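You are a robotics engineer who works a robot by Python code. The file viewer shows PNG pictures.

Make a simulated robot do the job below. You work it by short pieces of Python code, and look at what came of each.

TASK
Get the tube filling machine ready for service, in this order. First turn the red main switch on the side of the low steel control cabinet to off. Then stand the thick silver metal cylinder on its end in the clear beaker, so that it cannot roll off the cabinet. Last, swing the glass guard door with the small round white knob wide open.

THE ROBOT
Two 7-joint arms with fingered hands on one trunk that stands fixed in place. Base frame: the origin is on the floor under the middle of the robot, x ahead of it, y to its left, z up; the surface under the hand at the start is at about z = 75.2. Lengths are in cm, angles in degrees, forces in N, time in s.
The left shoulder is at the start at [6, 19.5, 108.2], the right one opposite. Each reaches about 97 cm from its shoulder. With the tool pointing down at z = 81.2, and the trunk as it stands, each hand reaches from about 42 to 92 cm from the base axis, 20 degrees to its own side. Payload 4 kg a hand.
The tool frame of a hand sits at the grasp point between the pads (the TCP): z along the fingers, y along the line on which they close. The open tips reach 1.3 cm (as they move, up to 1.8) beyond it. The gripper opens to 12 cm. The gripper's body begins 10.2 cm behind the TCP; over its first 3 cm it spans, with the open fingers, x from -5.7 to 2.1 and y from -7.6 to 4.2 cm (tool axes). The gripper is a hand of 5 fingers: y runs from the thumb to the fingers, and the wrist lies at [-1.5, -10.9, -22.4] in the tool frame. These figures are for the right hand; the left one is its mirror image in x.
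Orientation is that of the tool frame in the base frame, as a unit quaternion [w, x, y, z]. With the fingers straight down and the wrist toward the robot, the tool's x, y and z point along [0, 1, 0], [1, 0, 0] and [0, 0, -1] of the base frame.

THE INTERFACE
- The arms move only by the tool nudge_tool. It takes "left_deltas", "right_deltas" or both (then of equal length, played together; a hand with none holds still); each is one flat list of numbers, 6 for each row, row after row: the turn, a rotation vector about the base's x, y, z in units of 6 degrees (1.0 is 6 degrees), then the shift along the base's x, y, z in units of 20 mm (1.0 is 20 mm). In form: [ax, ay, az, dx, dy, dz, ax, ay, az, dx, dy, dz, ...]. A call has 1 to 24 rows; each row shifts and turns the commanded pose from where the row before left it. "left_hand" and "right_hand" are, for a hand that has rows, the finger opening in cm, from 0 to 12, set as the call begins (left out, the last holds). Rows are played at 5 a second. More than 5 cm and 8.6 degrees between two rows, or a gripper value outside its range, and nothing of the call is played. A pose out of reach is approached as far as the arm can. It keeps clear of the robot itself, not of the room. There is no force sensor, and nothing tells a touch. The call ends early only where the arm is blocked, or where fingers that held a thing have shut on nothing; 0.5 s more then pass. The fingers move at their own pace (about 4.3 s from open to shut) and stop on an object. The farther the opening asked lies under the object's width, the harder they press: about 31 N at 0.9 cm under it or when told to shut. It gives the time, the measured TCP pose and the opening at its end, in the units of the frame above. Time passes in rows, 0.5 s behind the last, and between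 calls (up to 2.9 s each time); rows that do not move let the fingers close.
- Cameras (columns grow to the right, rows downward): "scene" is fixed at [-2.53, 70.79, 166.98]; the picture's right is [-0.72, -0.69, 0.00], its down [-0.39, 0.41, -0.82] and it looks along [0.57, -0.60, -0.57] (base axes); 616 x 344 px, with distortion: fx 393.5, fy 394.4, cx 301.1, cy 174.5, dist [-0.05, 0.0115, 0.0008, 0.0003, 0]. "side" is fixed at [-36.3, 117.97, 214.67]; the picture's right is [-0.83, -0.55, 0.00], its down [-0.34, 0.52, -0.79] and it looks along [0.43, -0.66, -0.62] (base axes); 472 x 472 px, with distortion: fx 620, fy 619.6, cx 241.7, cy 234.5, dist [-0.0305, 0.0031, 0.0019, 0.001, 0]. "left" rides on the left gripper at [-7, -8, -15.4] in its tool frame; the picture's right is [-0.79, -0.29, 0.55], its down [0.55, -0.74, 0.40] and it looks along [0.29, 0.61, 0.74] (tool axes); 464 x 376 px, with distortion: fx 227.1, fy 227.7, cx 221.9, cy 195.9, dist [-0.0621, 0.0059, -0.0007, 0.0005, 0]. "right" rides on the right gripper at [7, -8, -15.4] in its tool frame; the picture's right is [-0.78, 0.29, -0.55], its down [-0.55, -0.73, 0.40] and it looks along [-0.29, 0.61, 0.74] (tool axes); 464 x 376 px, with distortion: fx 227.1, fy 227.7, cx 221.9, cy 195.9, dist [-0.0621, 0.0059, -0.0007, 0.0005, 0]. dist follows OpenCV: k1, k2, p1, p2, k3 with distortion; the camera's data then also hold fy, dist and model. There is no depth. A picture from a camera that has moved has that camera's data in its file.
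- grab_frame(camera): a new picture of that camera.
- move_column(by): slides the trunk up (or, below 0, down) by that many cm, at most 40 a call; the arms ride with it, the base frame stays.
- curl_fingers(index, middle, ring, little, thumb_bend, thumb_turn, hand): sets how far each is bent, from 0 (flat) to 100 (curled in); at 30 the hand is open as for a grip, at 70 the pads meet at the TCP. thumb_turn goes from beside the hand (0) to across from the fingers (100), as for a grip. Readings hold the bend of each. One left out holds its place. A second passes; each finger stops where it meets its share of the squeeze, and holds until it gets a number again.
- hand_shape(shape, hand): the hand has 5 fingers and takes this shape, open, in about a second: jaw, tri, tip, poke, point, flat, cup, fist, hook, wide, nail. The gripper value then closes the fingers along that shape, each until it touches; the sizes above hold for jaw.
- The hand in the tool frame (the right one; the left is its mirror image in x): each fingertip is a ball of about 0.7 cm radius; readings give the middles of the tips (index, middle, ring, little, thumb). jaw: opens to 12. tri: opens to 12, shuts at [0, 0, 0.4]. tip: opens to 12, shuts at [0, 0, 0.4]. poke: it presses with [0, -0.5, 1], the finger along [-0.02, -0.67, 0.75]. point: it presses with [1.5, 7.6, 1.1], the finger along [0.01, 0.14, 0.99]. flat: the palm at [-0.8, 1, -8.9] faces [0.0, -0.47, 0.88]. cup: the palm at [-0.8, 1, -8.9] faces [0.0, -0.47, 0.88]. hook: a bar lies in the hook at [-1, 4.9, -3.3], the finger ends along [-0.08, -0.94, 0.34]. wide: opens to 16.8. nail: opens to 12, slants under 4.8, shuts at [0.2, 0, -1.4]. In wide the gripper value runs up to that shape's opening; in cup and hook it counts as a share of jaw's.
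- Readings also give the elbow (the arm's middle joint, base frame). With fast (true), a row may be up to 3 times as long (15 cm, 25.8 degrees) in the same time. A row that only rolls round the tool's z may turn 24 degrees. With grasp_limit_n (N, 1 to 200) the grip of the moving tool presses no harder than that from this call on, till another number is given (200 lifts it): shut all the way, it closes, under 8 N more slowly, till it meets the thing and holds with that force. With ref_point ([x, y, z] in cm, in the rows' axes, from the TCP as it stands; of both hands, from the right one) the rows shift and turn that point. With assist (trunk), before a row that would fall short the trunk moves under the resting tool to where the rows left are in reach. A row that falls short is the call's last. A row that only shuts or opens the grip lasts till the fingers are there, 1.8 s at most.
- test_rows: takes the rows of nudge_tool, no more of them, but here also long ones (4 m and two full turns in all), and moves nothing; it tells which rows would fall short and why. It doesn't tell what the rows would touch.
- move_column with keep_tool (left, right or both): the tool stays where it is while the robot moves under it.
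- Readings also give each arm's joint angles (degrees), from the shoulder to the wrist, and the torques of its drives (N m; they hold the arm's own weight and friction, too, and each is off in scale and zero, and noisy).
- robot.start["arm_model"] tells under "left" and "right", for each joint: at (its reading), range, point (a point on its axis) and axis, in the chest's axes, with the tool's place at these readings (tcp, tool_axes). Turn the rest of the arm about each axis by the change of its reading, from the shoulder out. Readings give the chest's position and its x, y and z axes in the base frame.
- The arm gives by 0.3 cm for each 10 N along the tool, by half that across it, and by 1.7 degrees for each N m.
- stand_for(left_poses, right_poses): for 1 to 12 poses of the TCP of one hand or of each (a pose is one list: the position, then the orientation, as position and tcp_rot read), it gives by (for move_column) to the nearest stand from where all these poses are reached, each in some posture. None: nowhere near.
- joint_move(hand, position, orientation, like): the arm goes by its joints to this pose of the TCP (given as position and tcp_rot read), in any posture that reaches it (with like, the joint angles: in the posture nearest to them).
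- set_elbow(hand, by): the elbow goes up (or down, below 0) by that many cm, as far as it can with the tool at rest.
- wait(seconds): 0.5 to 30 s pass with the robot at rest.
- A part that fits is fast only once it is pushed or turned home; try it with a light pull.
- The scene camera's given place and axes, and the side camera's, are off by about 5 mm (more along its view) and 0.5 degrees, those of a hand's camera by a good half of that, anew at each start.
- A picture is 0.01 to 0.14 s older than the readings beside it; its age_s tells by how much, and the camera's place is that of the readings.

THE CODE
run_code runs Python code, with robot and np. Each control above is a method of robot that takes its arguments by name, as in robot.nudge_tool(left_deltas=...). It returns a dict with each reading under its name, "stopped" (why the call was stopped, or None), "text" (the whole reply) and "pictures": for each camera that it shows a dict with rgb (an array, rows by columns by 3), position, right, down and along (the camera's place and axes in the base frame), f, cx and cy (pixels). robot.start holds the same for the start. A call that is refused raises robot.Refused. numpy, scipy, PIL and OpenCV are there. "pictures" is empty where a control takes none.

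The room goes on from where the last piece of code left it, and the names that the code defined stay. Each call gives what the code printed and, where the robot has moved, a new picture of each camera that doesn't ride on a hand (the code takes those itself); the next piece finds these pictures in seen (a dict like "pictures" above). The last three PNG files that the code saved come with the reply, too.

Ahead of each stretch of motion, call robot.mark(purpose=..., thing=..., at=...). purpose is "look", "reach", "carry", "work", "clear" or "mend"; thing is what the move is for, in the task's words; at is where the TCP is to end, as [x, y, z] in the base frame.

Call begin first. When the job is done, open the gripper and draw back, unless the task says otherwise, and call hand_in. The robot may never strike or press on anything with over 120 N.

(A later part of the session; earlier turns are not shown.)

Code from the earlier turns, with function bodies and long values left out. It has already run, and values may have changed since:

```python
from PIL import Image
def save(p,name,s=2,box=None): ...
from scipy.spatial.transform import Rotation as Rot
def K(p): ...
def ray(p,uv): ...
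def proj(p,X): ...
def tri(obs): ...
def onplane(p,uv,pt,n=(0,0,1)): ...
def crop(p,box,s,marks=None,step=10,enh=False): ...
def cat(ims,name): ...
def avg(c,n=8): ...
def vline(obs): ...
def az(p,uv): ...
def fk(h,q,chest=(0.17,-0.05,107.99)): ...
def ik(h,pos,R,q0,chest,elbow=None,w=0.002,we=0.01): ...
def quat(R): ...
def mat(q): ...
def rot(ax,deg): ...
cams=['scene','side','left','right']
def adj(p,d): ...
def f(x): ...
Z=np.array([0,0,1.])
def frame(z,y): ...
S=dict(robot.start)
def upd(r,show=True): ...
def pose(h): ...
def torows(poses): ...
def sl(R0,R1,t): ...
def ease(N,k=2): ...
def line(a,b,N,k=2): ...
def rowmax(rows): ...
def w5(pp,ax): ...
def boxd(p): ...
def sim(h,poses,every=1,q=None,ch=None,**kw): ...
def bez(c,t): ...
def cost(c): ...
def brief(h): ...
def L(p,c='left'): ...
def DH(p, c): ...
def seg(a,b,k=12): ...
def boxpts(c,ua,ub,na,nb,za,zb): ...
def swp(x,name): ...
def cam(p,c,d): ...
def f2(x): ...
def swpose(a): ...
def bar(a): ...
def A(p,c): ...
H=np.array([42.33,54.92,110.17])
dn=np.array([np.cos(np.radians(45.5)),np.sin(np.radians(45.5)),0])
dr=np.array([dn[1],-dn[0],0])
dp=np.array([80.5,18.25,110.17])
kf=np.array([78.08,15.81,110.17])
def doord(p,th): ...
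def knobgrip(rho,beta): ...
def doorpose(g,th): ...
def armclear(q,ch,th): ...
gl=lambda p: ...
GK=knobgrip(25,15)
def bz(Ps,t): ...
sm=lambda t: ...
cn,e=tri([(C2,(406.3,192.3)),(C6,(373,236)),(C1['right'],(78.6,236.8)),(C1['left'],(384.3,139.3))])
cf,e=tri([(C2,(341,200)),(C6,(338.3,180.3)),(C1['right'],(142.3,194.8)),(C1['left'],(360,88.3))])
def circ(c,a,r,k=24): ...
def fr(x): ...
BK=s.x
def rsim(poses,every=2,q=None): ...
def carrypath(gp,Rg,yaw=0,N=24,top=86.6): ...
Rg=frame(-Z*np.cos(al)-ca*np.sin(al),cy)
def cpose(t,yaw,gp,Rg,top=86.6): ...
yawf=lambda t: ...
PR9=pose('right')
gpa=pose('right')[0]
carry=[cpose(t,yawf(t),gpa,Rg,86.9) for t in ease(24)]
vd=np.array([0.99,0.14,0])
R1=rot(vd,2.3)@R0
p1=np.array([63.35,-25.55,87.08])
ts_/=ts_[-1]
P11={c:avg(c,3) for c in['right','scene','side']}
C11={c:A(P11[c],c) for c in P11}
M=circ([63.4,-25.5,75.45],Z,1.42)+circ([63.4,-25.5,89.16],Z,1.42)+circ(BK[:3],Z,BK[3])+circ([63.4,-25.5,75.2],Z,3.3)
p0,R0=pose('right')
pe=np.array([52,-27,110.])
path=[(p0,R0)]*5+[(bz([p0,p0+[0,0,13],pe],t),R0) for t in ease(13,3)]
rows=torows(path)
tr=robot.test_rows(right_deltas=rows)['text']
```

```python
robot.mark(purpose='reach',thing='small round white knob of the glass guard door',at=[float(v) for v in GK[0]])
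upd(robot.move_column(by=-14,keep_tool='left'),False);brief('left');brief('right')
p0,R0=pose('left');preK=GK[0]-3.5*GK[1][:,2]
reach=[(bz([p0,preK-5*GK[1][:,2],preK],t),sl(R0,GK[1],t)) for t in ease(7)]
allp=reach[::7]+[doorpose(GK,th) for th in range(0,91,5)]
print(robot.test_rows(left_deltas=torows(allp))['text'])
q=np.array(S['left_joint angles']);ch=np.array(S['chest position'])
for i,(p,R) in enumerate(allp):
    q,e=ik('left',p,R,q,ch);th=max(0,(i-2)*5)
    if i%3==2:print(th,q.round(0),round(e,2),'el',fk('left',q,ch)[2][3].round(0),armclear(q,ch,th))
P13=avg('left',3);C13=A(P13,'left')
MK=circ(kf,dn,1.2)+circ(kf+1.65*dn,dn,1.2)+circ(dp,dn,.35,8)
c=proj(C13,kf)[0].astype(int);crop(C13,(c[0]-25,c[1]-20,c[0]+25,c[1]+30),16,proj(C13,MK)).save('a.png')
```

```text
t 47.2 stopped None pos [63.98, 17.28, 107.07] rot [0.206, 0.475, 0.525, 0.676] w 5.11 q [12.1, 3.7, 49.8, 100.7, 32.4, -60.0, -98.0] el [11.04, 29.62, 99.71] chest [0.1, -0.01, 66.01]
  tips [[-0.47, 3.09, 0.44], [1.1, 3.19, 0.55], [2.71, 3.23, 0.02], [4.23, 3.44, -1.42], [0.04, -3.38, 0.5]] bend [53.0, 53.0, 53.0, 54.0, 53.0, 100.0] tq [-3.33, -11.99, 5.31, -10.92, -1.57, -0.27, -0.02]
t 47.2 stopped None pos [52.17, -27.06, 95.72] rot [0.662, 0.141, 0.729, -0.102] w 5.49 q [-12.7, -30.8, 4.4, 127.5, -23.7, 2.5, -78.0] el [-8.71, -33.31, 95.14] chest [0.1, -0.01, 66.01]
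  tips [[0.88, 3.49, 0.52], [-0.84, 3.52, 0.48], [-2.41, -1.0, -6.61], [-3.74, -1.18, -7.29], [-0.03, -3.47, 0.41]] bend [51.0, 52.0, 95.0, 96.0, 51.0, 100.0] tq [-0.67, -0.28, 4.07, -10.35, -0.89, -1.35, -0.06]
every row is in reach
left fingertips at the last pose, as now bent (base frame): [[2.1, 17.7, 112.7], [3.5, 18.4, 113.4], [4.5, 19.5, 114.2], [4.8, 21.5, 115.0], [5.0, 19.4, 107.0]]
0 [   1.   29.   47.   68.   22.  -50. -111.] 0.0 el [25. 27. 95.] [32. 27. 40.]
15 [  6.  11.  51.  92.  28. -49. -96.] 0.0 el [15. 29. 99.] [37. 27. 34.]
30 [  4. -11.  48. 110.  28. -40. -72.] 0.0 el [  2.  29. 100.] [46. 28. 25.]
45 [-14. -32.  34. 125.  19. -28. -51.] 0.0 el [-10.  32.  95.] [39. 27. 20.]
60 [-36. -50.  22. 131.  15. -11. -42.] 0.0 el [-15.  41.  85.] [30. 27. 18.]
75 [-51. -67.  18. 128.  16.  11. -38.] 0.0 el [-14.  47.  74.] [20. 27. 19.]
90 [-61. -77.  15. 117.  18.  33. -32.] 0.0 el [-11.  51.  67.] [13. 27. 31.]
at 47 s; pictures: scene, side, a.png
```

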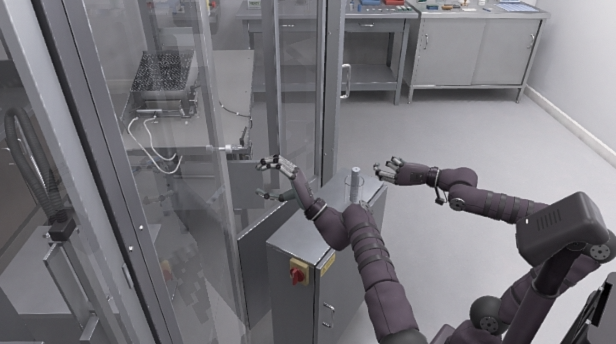

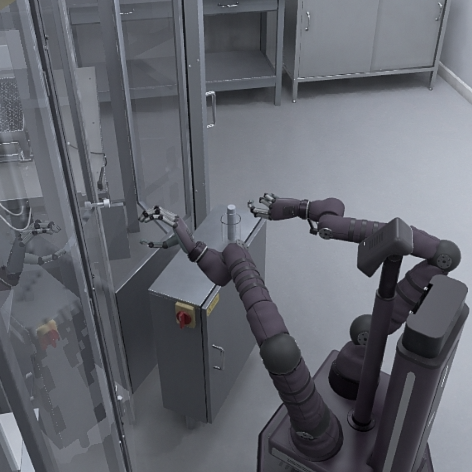

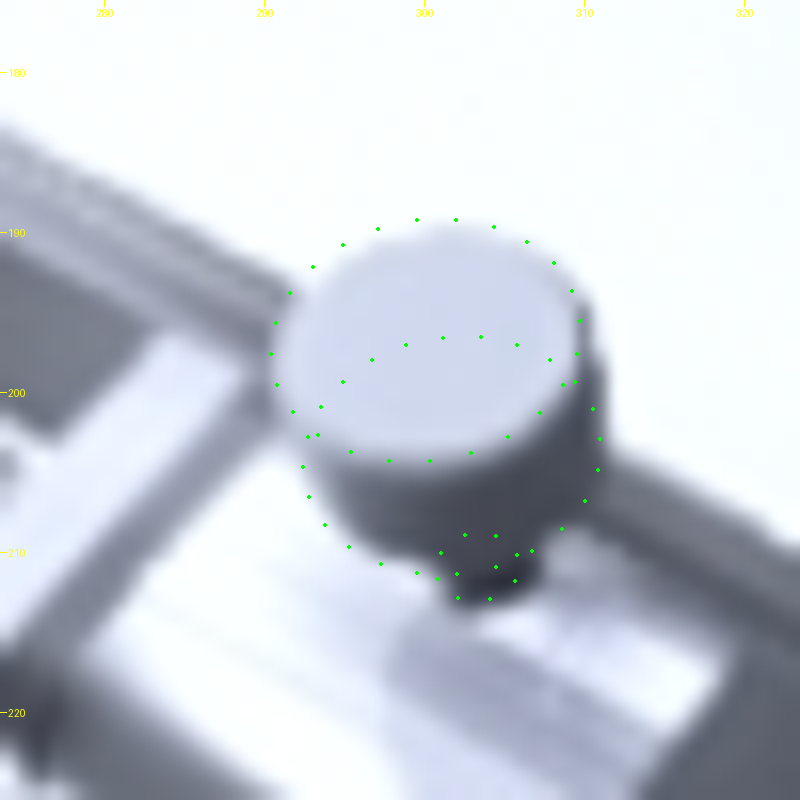

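```python
Rk=GK[1];GK=(kf+1.1*dn-Rk@np.array([0,-0.05,0.45]),Rk)
robot.mark(purpose='reach',thing='small round white knob of the glass guard door',at=[float(v) for v in GK[0]])
upd(robot.hand_shape(shape='tri',hand='left'),False)
p0,R0=pose('left')
reach=[(bz([p0,GK[0]-7*Rk[:,2],GK[0]-2.5*Rk[:,2],GK[0]],t),sl(R0,Rk,t)) for t in ease(12)]
upd(robot.nudge_tool(left_deltas=torows(reach),left_hand=4.0),False);brief('left');print(GK[0])
err=GK[0]-pose('left')[0]
if S['stopped'] is None and np.linalg.norm(err)<0.5:
    upd(robot.nudge_tool(left_deltas=[0,0,0]+[float(v) for v in 0.6*err/2]+[0.]*30,left_hand=0,grasp_limit_n=200),False);brief('left')
P14=avg('left',3);C14=A(P14,'left');PL14=pose('left')
crop(C14,(170,180,290,300),8,proj(C14,MK),enh=True).save('a.png')
```

```text
t 51.8 stopped None pos [78.56, 16.57, 110.28] rot [0.211, 0.477, 0.522, 0.675] w 4.03 q [2.2, 28.8, 47.4, 67.8, 22.2, -49.7, -111.0] el [25.1, 27.87, 94.83] chest [0.14, -0.01, 66.01]
  tips [[-0.81, 2.7, 0.48], [0.83, 2.66, 0.54], [2.38, -1.0, -6.63], [3.74, -1.17, -7.28], [0.02, -2.75, 0.42]] bend [57.0, 57.0, 95.0, 96.0, 57.0, 100.0] tq [-6.34, -19.63, 6.85, -8.15, -1.39, 0.0, 0.0]
[ 78.47  16.35 110.22]
t 53.5 stopped None pos [78.54, 16.25, 110.37] rot [0.211, 0.477, 0.521, 0.676] w 1.65 q [2.0, 29.0, 47.4, 67.7, 22.2, -49.9, -111.1] el [25.5, 27.39, 94.6] chest [0.14, -0.01, 66.01]
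  tips [[-0.91, 1.18, 0.42], [0.98, 1.09, 0.48], [2.39, -0.98, -6.92], [3.66, -1.07, -7.61], [-0.09, -2.05, 0.21]] bend [67.0, 68.0, 97.0, 98.0, 61.0, 100.0] tq [-6.42, -18.69, 6.9, -7.76, -1.13, -0.13, -0.06]
at 54 s; pictures: scene, side, a.png
```

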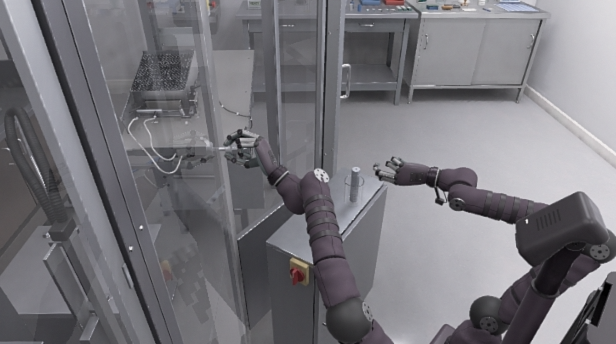

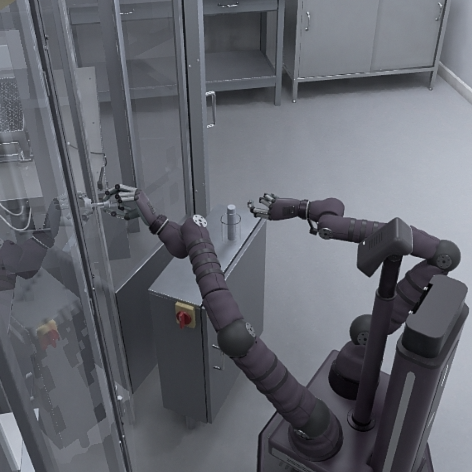

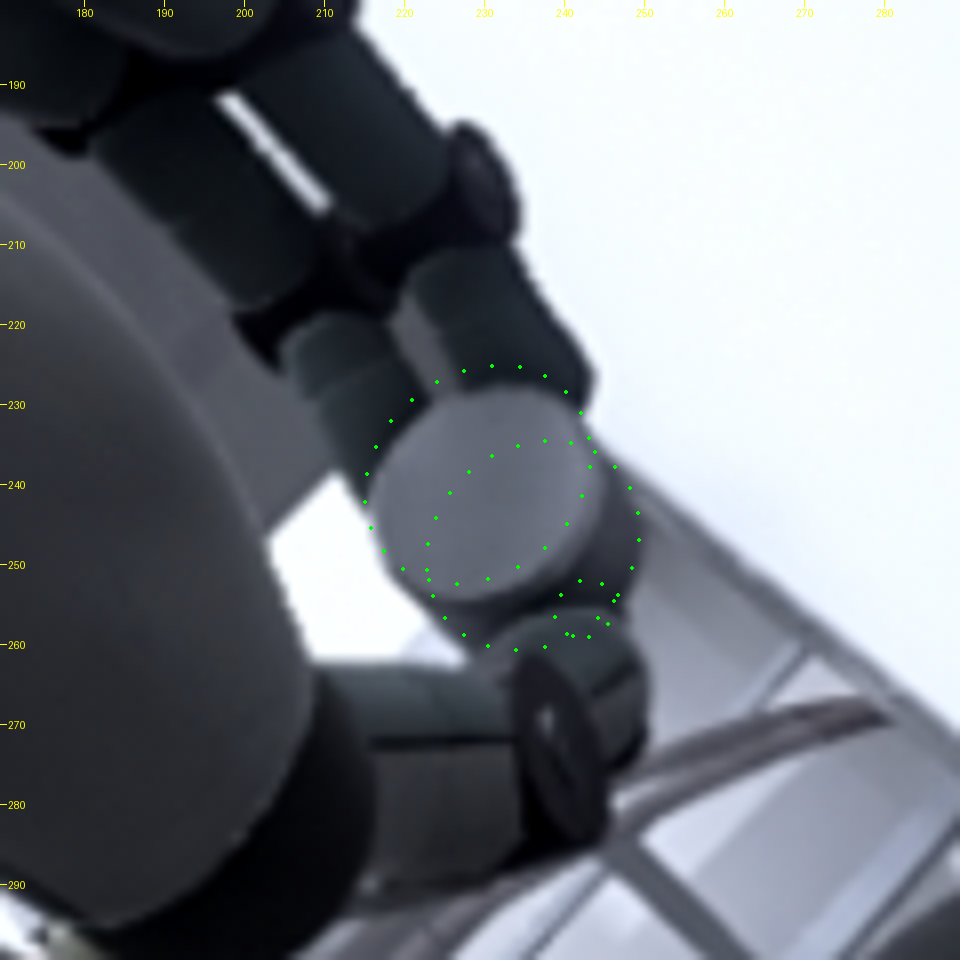

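```python
GA=pose('left')
def knobview(th,name='a.png'):
    p=avg('left',2);c=A(p,'left');Mk=[H+rot(Z,-th)@(m-H) for m in MK]
    cat([crop(C14,(190,200,280,290),7,enh=True),crop(c,(190,200,280,290),7,proj(c,Mk),enh=True),Image.fromarray(p['rgb'].astype(np.uint8))],name)
    q=np.array(S['left_joint angles']);print('clear',armclear(q,np.array(S['chest position']),th),'target',doorpose(GA,th)[0]);return c
ths=np.cumsum([0,.3,.5,.8,1.1,1.4,1.7,2,2.2,2.2,2.2,2.2,2.2,2.2,2.2,2.2,1.9,1.4,.9,.4]);print(ths[-1])
robot.mark(purpose='work',thing='glass guard door',at=[float(v) for v in doorpose(GA,88)[0]])
upd(robot.nudge_tool(left_deltas=torows([doorpose(GA,t) for t in ths])),False);brief('left')
C15=knobview(ths[-1])
```

```text
29.99999999999999
t 57.9 stopped None pos [54.24, 4.04, 110.4] rot [0.382, 0.588, 0.388, 0.598] w 0.81 q [10.2, -12.8, 51.8, 110.4, 26.5, -40.1, -68.6] el [0.77, 27.64, 100.22] chest [-0.09, 0.09, 66.1]
  tips [[-0.81, 1.43, 0.5], [0.9, 0.13, 0.32], [2.4, -0.51, -7.86], [3.84, -0.74, -8.38], [0.01, -1.6, 0.29]] bend [65.0, 71.0, 100.0, 100.0, 62.0, 100.0] tq [-5.27, -2.74, 7.84, -7.67, -1.25, 2.21, 0.17]
clear [46. 28. 24.] target [ 54.35   3.33 110.37]
at 58 s; pictures: scene, side, a.png
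```

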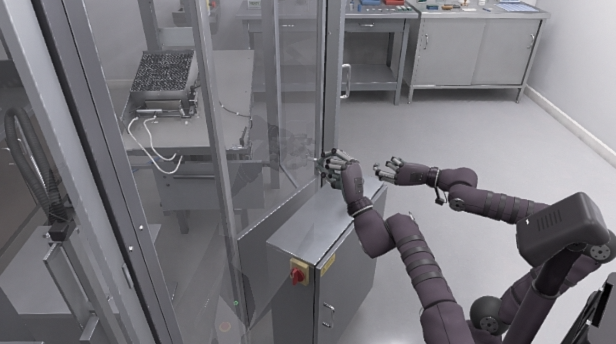

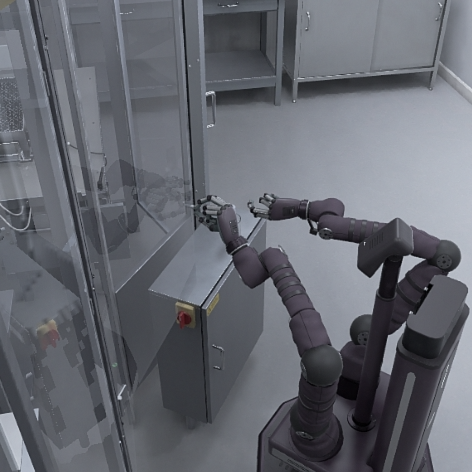

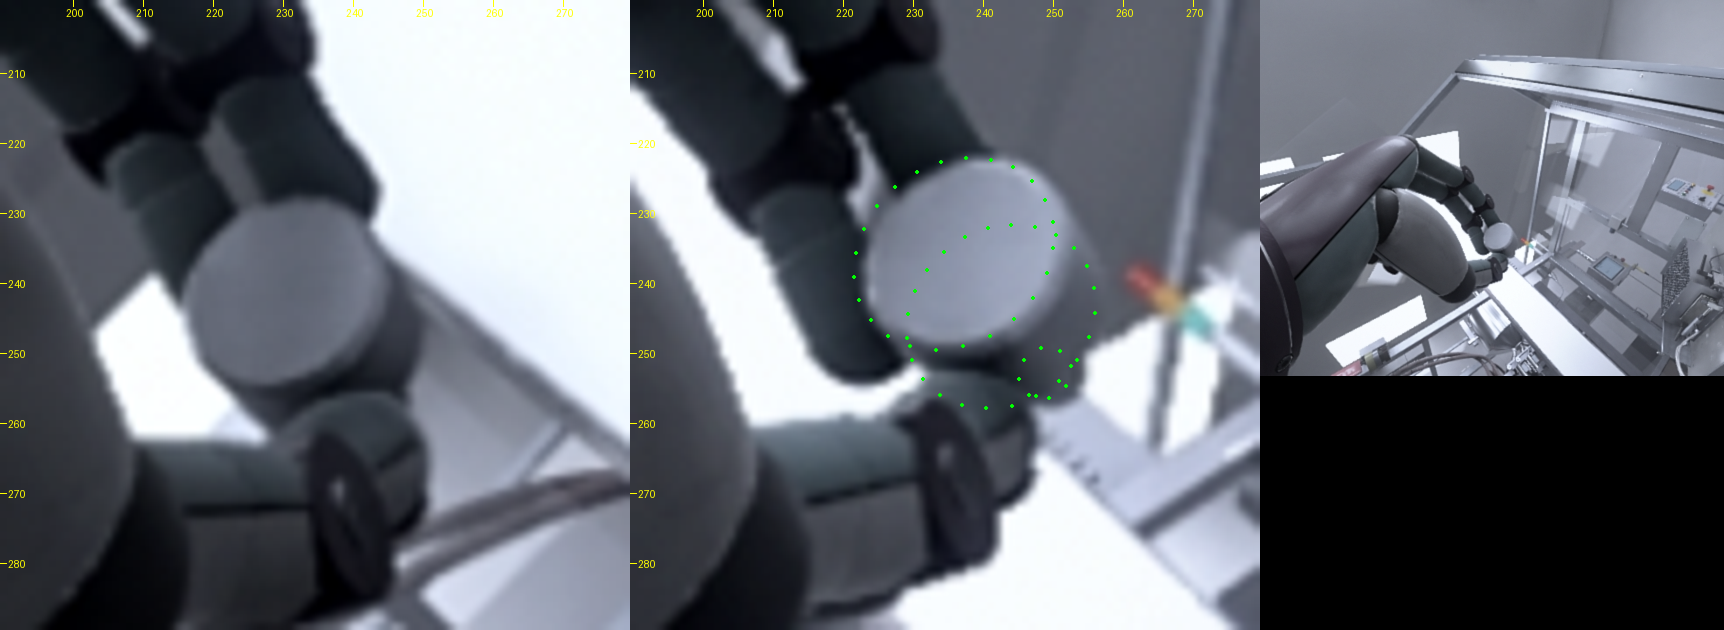

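```python
r=robot.grab_frame(camera='left');print(r['text'][:900])
def herr(th):
    p,R=pose('left');pt,Rt=doorpose(GA,th)
    print('err tool',Rt.T@(p-pt),'rot err',np.degrees(Rot.from_matrix(R@Rt.T).as_rotvec()))
herr(30)
def tcp_from(p):
    R=np.array([p['right'],p['down'],p['along']]).T@np.array([P14['right'],P14['down'],P14['along']])
    return np.array(p['position'])+R@(PL14[0]-P14['position'])
print(tcp_from(r['pictures']['left']))
Rz=rot(Z,-30)
print('knob at 0',onplane(C14,(230.5,241),kf,dn)-kf,'at 30',Rz.T@(onplane(C15,(237.5,235.3),H+Rz@(kf-H),Rz@dn)-H)+H-kf)
print(robot.test_rows(left_deltas=torows([pose('left')]+[doorpose(GA,t) for t in range(33,91,3)]))['text'])
sc=avg('scene',3);sd=avg('side',3)
edge=[H+Rz@(55.5*dr+0.6*dn)+z*Z for z in np.arange(-30,40,3)]+[H+Rz@(r_*dr+0.6*dn)-30*Z for r_ in np.arange(0,55,3)]
cat([crop(sc,(180,40,400,344),4,proj(A(sc,'scene'),edge),enh=True,step=20),crop(sd,(80,120,300,424),4,proj(A(sd,'side'),edge),enh=True,step=20)],'b.png')
```

```text
taken
err tool [ 0.66 -0.28 -0.11] rot err [-1.13 -0.28  0.65]
[ 54.27   3.86 110.65]
knob at 0 [-0.05  0.05 -0.28] at 30 [ 0.07 -0.07 -0.14]
every row is in reach
left fingertips at the last pose, as now bent (base frame): [[2.8, 17.0, 111.0], [4.5, 18.2, 110.7], [1.9, 26.0, 110.7], [2.8, 27.2, 111.2], [4.4, 18.2, 108.7]]
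at 58 s; pictures: scene, side, b.png
```

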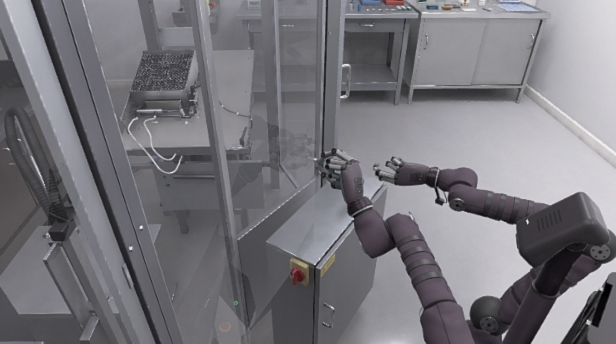

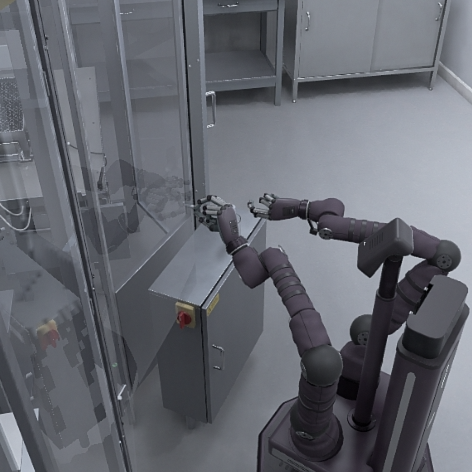

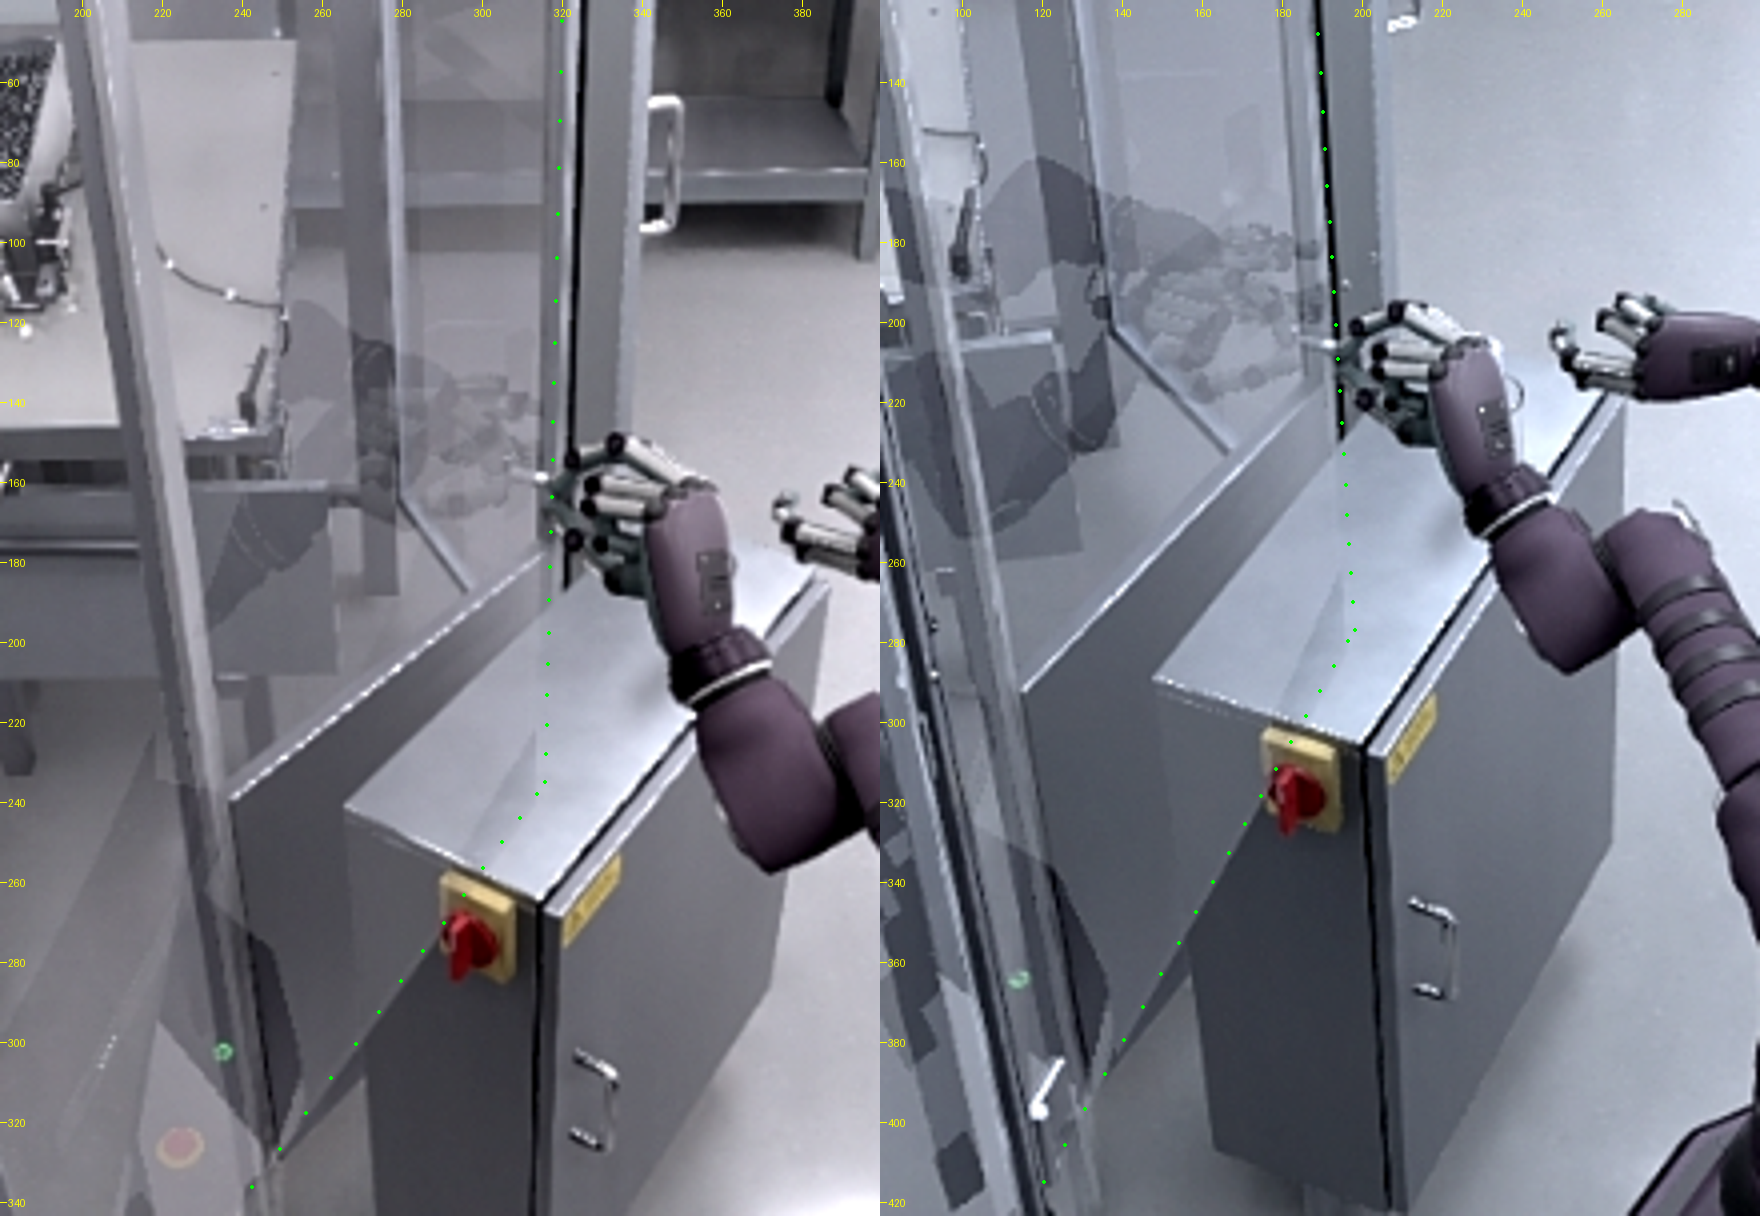

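```python
def cmdoff():
    r=robot.test_rows(left_deltas=[0.]*6);T=np.array(r['left fingertips at the last pose, as now bent (base frame)'])
    p,R=pose('left');return T-(p+np.array(S['left_fingertips'])@R.T),T
d,T=cmdoff();print(d,d.mean(0))
pt,Rt=doorpose(GA,30);print((T-(pt+np.array(S['left_fingertips'])@Rt.T)).mean(0))
# force at the knob from the change of joint torques
q=np.array(S['left_joint angles']);p,R,pp,ax=fk('left',q,np.array(S['chest position']))
J=np.array([np.cross(ax[i],(p-pp[i])/100) for i in range(7)]);print(J)
```

```text
[[ 0.05 -0.63 -0.28]
 [ 0.05 -0.71 -0.19]
 [ 0.16 -0.52 -0.25]
 [ 0.   -0.62 -0.13]
 [ 0.07 -0.6  -0.24]] [ 0.07 -0.62 -0.22]
[-0.06  0.07 -0.23]
[[ 0.3   0.45 -0.17]
 [ 0.36 -0.08 -0.42]
 [-0.28 -0.54  0.11]
 [ 0.06 -0.11 -0.56]
 [ 0.04  0.04 -0.16]
 [ 0.03 -0.17 -0.17]
 [-0.01 -0.05 -0.01]]
at 58 s; pictures: scene, side
```

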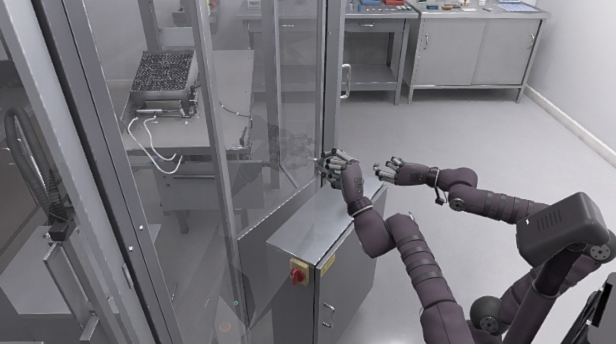

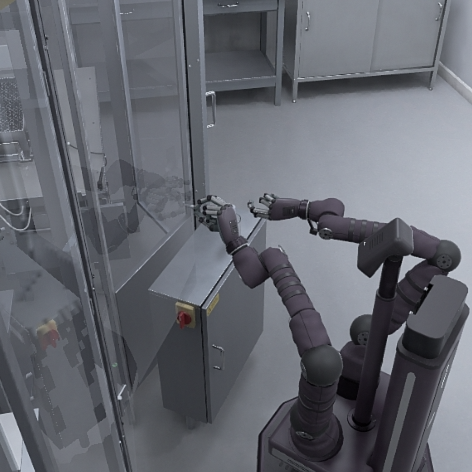

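```python
def dpose(th):
    return doorpose((GA[0]+0.22*dr*np.clip((th-30)/6,0,1),GA[1]),th)
st=np.array([0,.4,.9,1.4,1.8]+[2.1]*13+[1.7,1.3,.8,.4]);ths=30+np.cumsum(st);print(ths[-1])
robot.mark(purpose='work',thing='glass guard door',at=[float(v) for v in dpose(88)[0]])
upd(robot.nudge_tool(left_deltas=torows([dpose(t) for t in ths])),False);brief('left');herr(ths[-1])
C16=knobview(ths[-1])
```

```text
66.0
t 62.7 stopped None pos [21.69, 6.65, 110.53] rot [0.549, 0.679, 0.187, 0.45] w 0.9 q [-41.9, -57.9, 20.4, 132.6, 6.7, -4.3, -30.8] el [-15.82, 43.4, 80.29] chest [-0.07, 0.14, 66.1]
  tips [[-0.7, 1.46, 0.49], [0.9, 0.13, 0.32], [2.4, -0.51, -7.86], [3.84, -0.74, -8.38], [0.29, -1.51, 0.34]] bend [65.0, 71.0, 100.0, 100.0, 63.0, 100.0] tq [-1.75, 12.45, 8.02, -5.69, -0.17, 0.84, 0.44]
err tool [ 0.44 -0.03 -0.35] rot err [-1.15  0.45  0.54]
clear [26. 27. 17.] target [ 21.73   6.11 110.37]
at 63 s; pictures: scene, side, a.png
```

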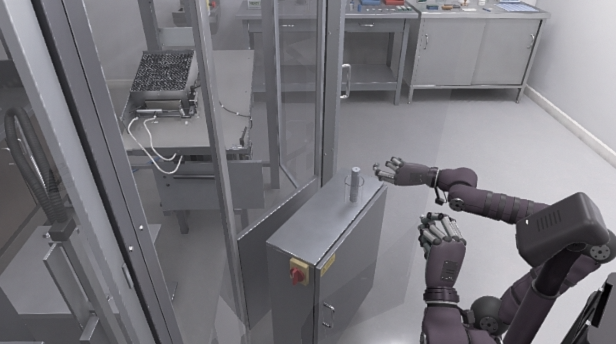

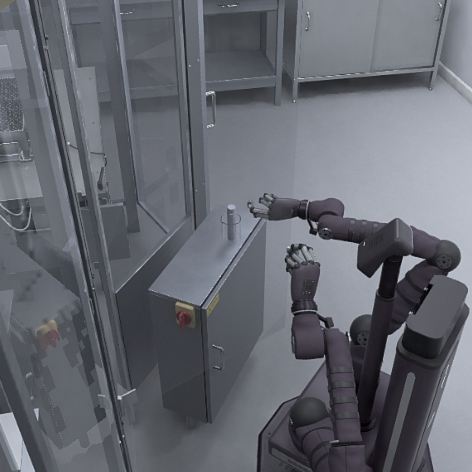

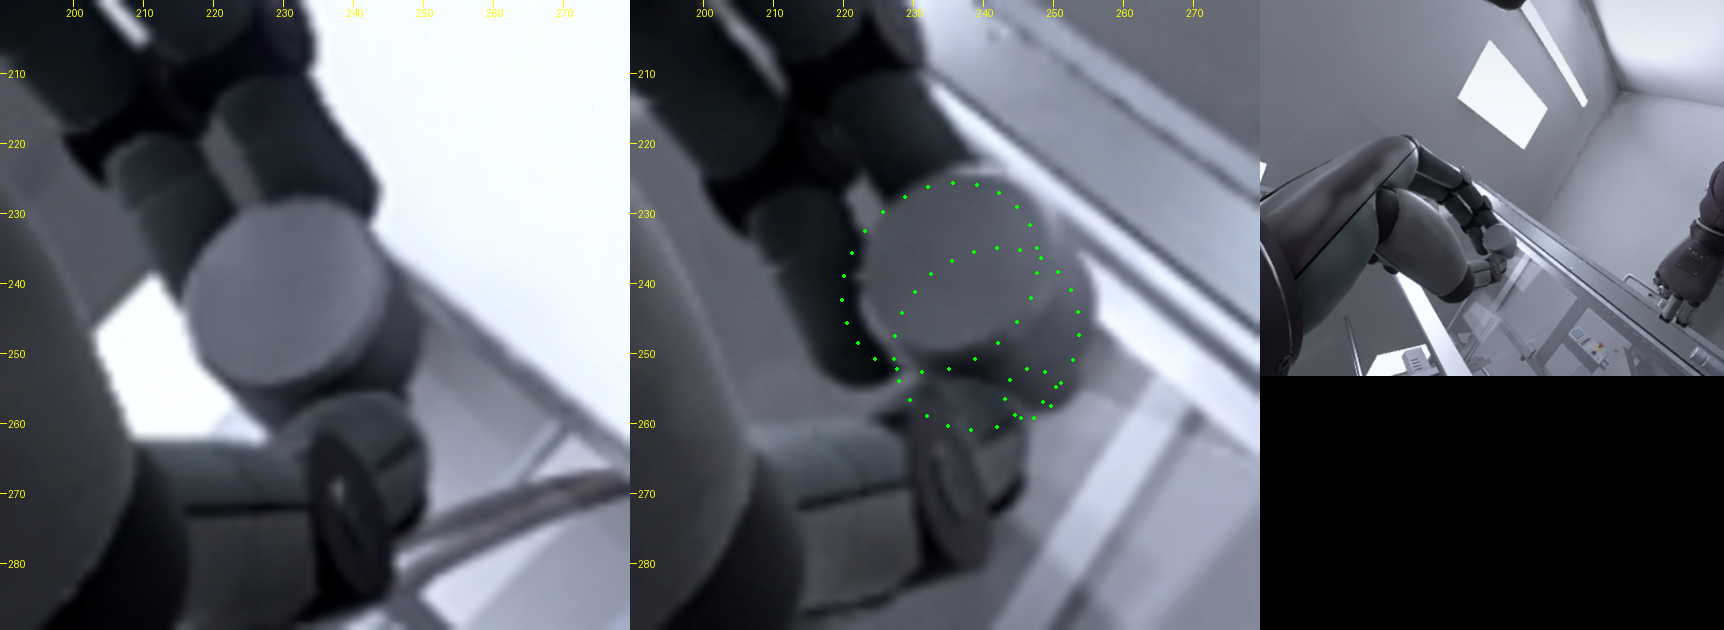

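```python
def dpose(th):
    return doorpose((GA[0]+(0.22*np.clip((th-30)/6,0,1)+0.15*np.clip((th-66)/15,0,1))*dr,GA[1]),th)
st=np.array([0,.4,.9,1.4]+[1.8]*8+[1.5,1.2,.9,.65,.4,.25]);ths=66+np.cumsum(st);print(ths[-1])
rows=torows([dpose(t) for t in ths]);tr=robot.test_rows(left_deltas=rows)['text'];print(tr)
if 'every row' in tr:
    robot.mark(purpose='work',thing='glass guard door',at=[float(v) for v in dpose(88)[0]])
    upd(robot.nudge_tool(left_deltas=rows),False);brief('left');herr(ths[-1])
    C17=knobview(ths[-1])
```

```text
88.0
every row is in reach
left fingertips at the last pose, as now bent (base frame): [[3.8, 16.1, 111.1], [5.4, 17.3, 110.7], [2.5, 25.1, 110.6], [3.3, 26.3, 111.1], [5.5, 17.4, 108.8]]
t 66.4 stopped None pos [4.97, 17.94, 110.44] rot [0.621, 0.704, 0.052, 0.341] w 0.96 q [-63.8, -75.3, 17.2, 120.7, 8.1, 28.5, -24.3] el [-9.98, 51.16, 67.93] chest [0.04, 0.08, 66.24]
  tips [[-0.7, 1.46, 0.49], [1.01, 0.03, 0.11], [2.4, -0.51, -7.86], [3.84, -0.74, -8.38], [0.1, -1.6, 0.37]] bend [65.0, 72.0, 100.0, 100.0, 63.0, 100.0] tq [0.03, 17.9, 9.81, -1.65, 3.36, 0.81, 0.86]
err tool [ 0.32 -0.07 -0.46] rot err [-0.37  0.47  0.8 ]
clear [13. 26. 29.] target [  4.95  17.38 110.37]
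at 66 s; pictures: scene, side, a.png
```

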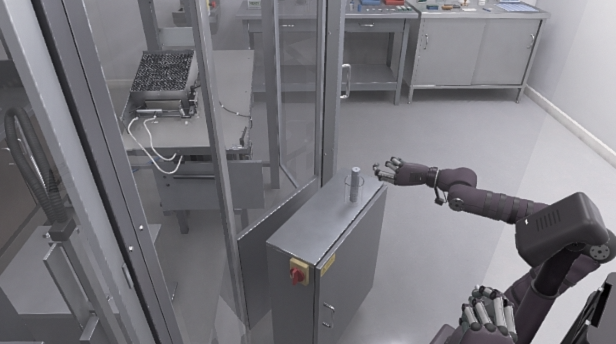

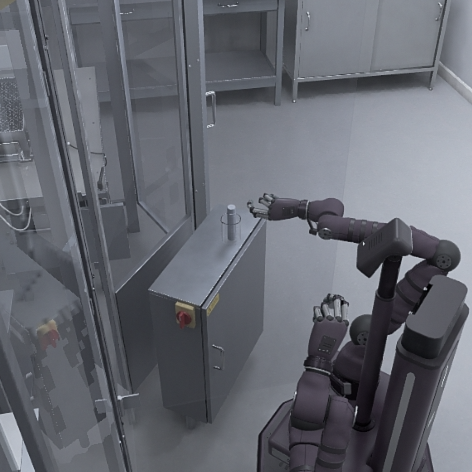

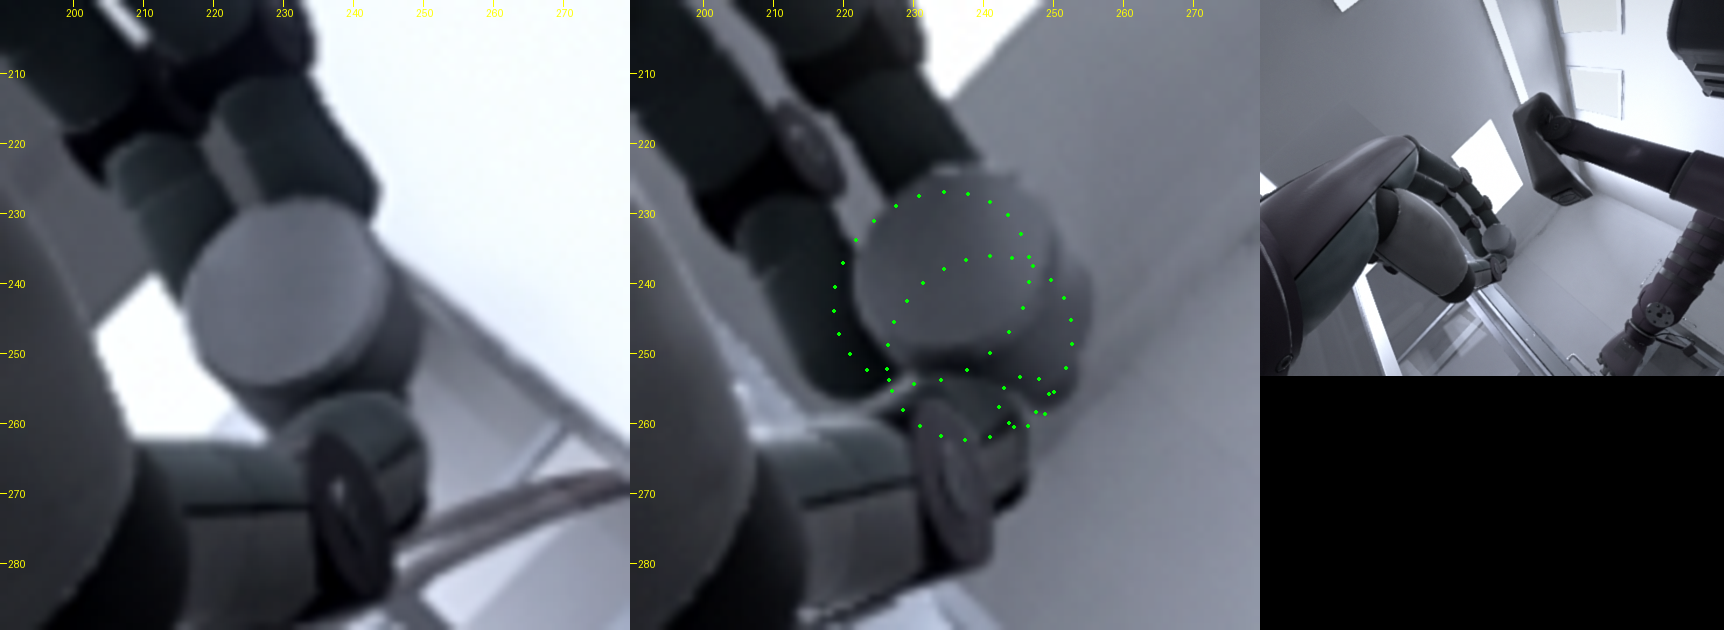

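```python
pc,Rc=dpose(88);rr=rot(Z,-88)@dr
p1=pc-0.5*rr;pe=p1-11*Rc[:,2]+2*Z
path=[(pc+(p1-pc)*min(1,i/2),Rc) for i in range(6)]+[(bz([p1,p1-6*Rc[:,2],pe],t),Rc) for t in ease(8)]
rows=torows(path);tr=robot.test_rows(left_deltas=rows)['text'];print(tr);sim('left',path,4)
if 'every row' in tr:
    robot.mark(purpose='clear',thing='glass guard door',at=[float(v) for v in pe])
    upd(robot.nudge_tool(left_deltas=rows,left_hand=7.0),False);brief('left')
    F={c:A(avg(c,3),c) for c in cams}
    Mk=[H+rot(Z,-88)@(m-H) for m in MK]
    crop(F['left'],(150,100,330,260),5,proj(F['left'],Mk),enh=True).save('a.png')
    cat([crop(F['scene'],(255,150,405,300),5,proj(F['scene'],bar(90)[48:]+circ(BK[:3],Z,BK[3]))),crop(F['side'],(140,190,360,340),5,proj(F['side'],Mk[::3]))],'b.png')
```

```text
every row is in reach
left fingertips at the last pose, as now bent (base frame): [[-1.7, 25.8, 113.1], [-0.1, 27.2, 112.6], [-3.0, 34.7, 112.6], [-2.2, 35.9, 113.1], [-0.1, 27.0, 110.7]]
0 [  4.7  17.1 110.4] [-65. -75.  17. 121.   8.  28. -25.] 0.0 el [-9. 51. 68.] wr [ -2.  39. 101.] glass [39. 43. 49. 52.] box [53.3 58.4 63.7]
4 [  5.   17.5 110.4] [-65. -75.  17. 121.   8.  28. -25.] 0.0 el [-9. 52. 68.] wr [ -2.  40. 101.] glass [39. 42. 48. 52.] box [53.1 58.2 63.5]
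8 [  4.   19.1 110.4] [-65. -76.  17. 119.   8.  31. -24.] 0.0 el [-9. 52. 67.] wr [ -3.  41. 101.] glass [39. 42. 48. 52.] box [54.3 59.4 64.6]
12 [  0.1  25.4 111.7] [-65. -77.  18. 108.   6.  43. -21.] 0.0 el [-10.  51.  67.] wr [ -7.  47. 102.] glass [39. 40. 46. 50.] box [59.9 64.6 69.5]
14 [ -0.8  26.8 112.3] [-64. -76.  18. 105.   6.  46. -21.] 0.0 el [-10.  51.  67.] wr [ -8.  49. 103.] glass [39. 40. 46. 49.] box [61.4 66.1 70.9]
t 70.4 stopped None pos [-0.89, 26.79, 112.15] rot [0.622, 0.706, 0.044, 0.337] w 7.13 q [-64.0, -76.6, 18.0, 104.7, 6.2, 45.7, -20.3] el [-9.59, 51.06, 66.95] chest [-0.07, -0.02, 66.19]
  tips [[-0.95, 4.27, 0.5], [0.88, 4.23, 0.4], [2.44, -1.01, -6.61], [3.66, -1.04, -7.39], [0.12, -4.25, 0.39]] bend [46.0, 47.0, 95.0, 96.0, 46.0, 100.0] tq [3.17, 17.61, -0.14, -2.12, -0.28, -1.14, -0.07]
at 70 s; pictures: scene, side, a.png, b.png
```

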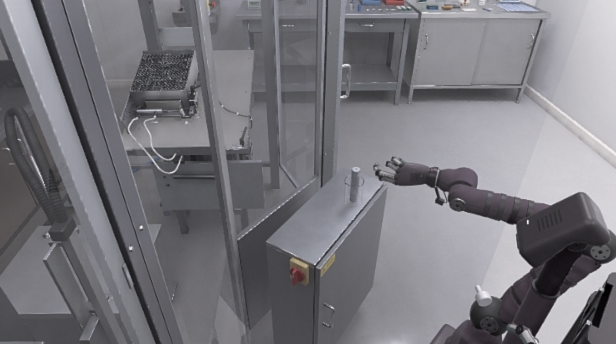

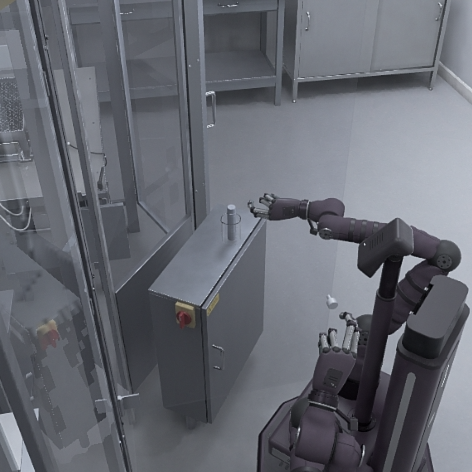

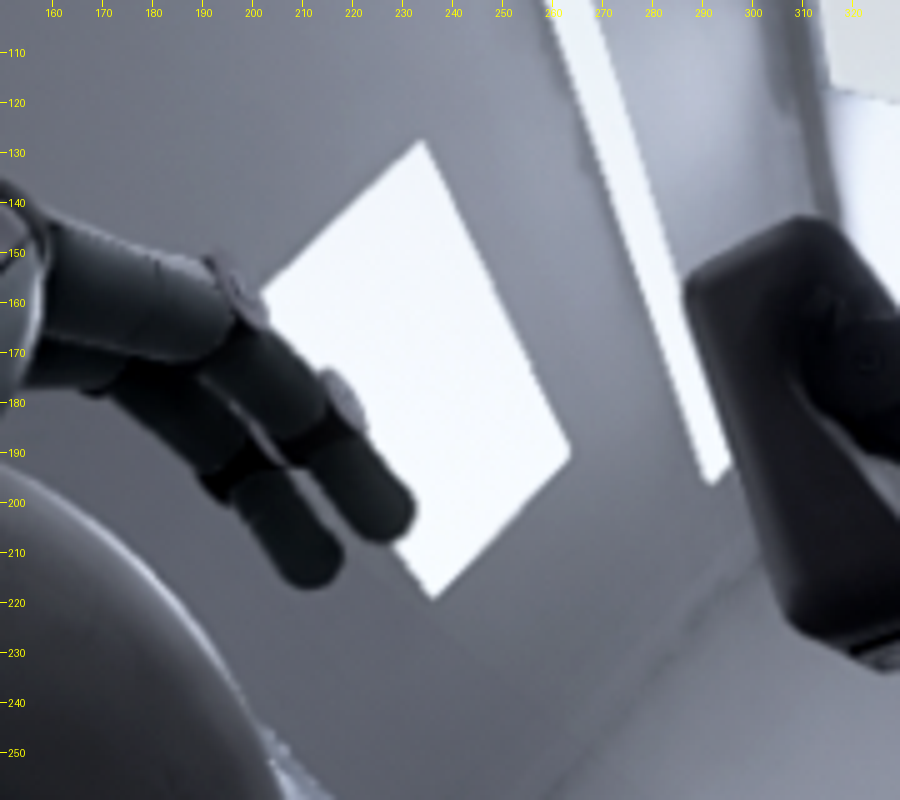

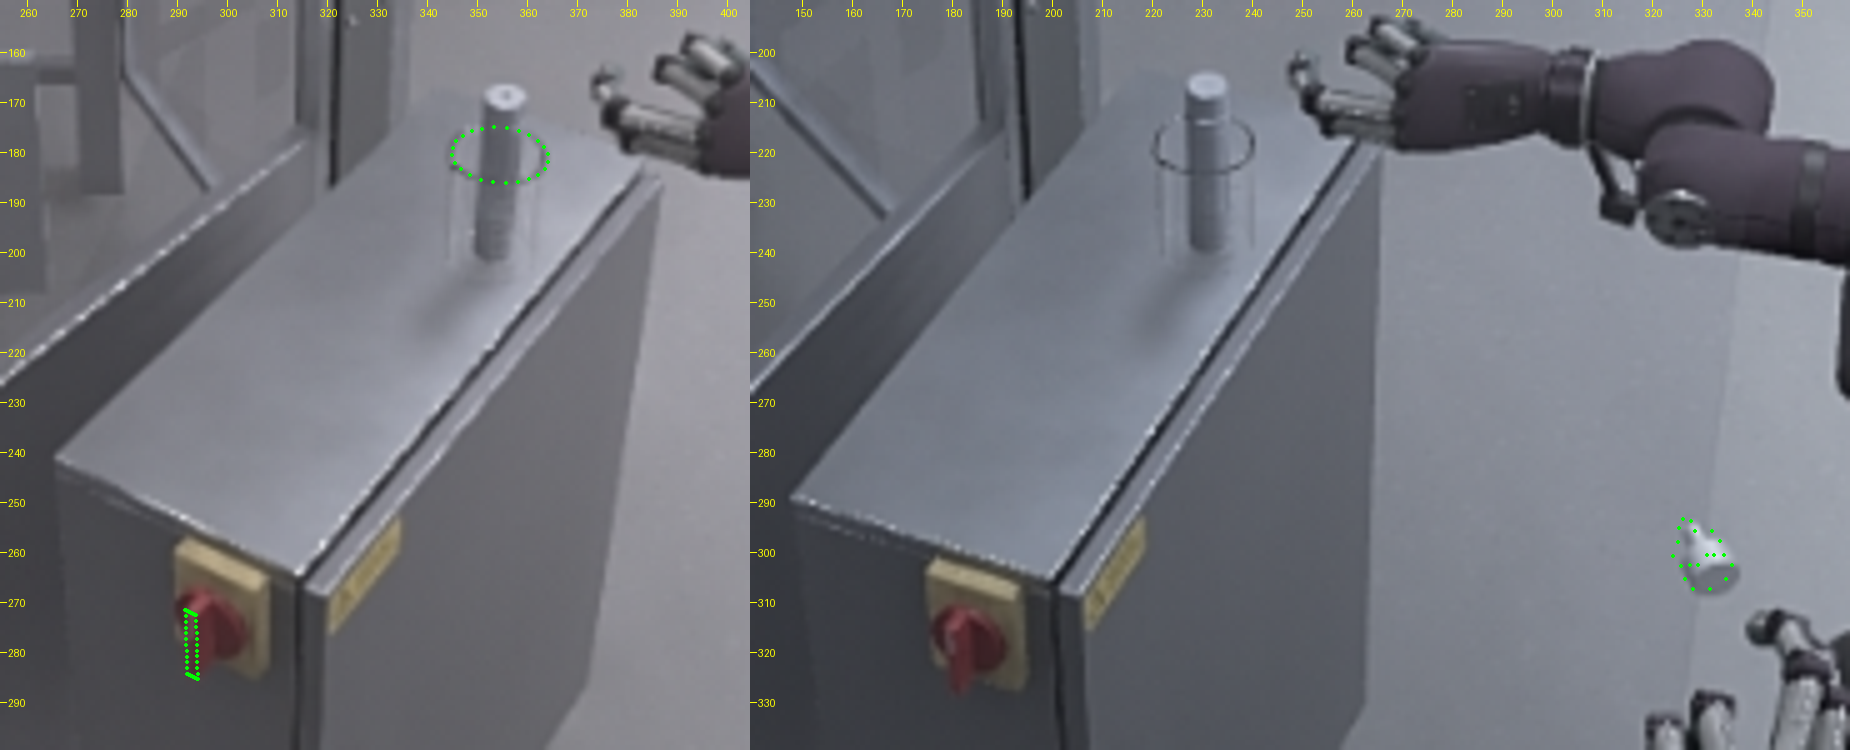

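Request:
hand_in()

```text
Handed in.
```

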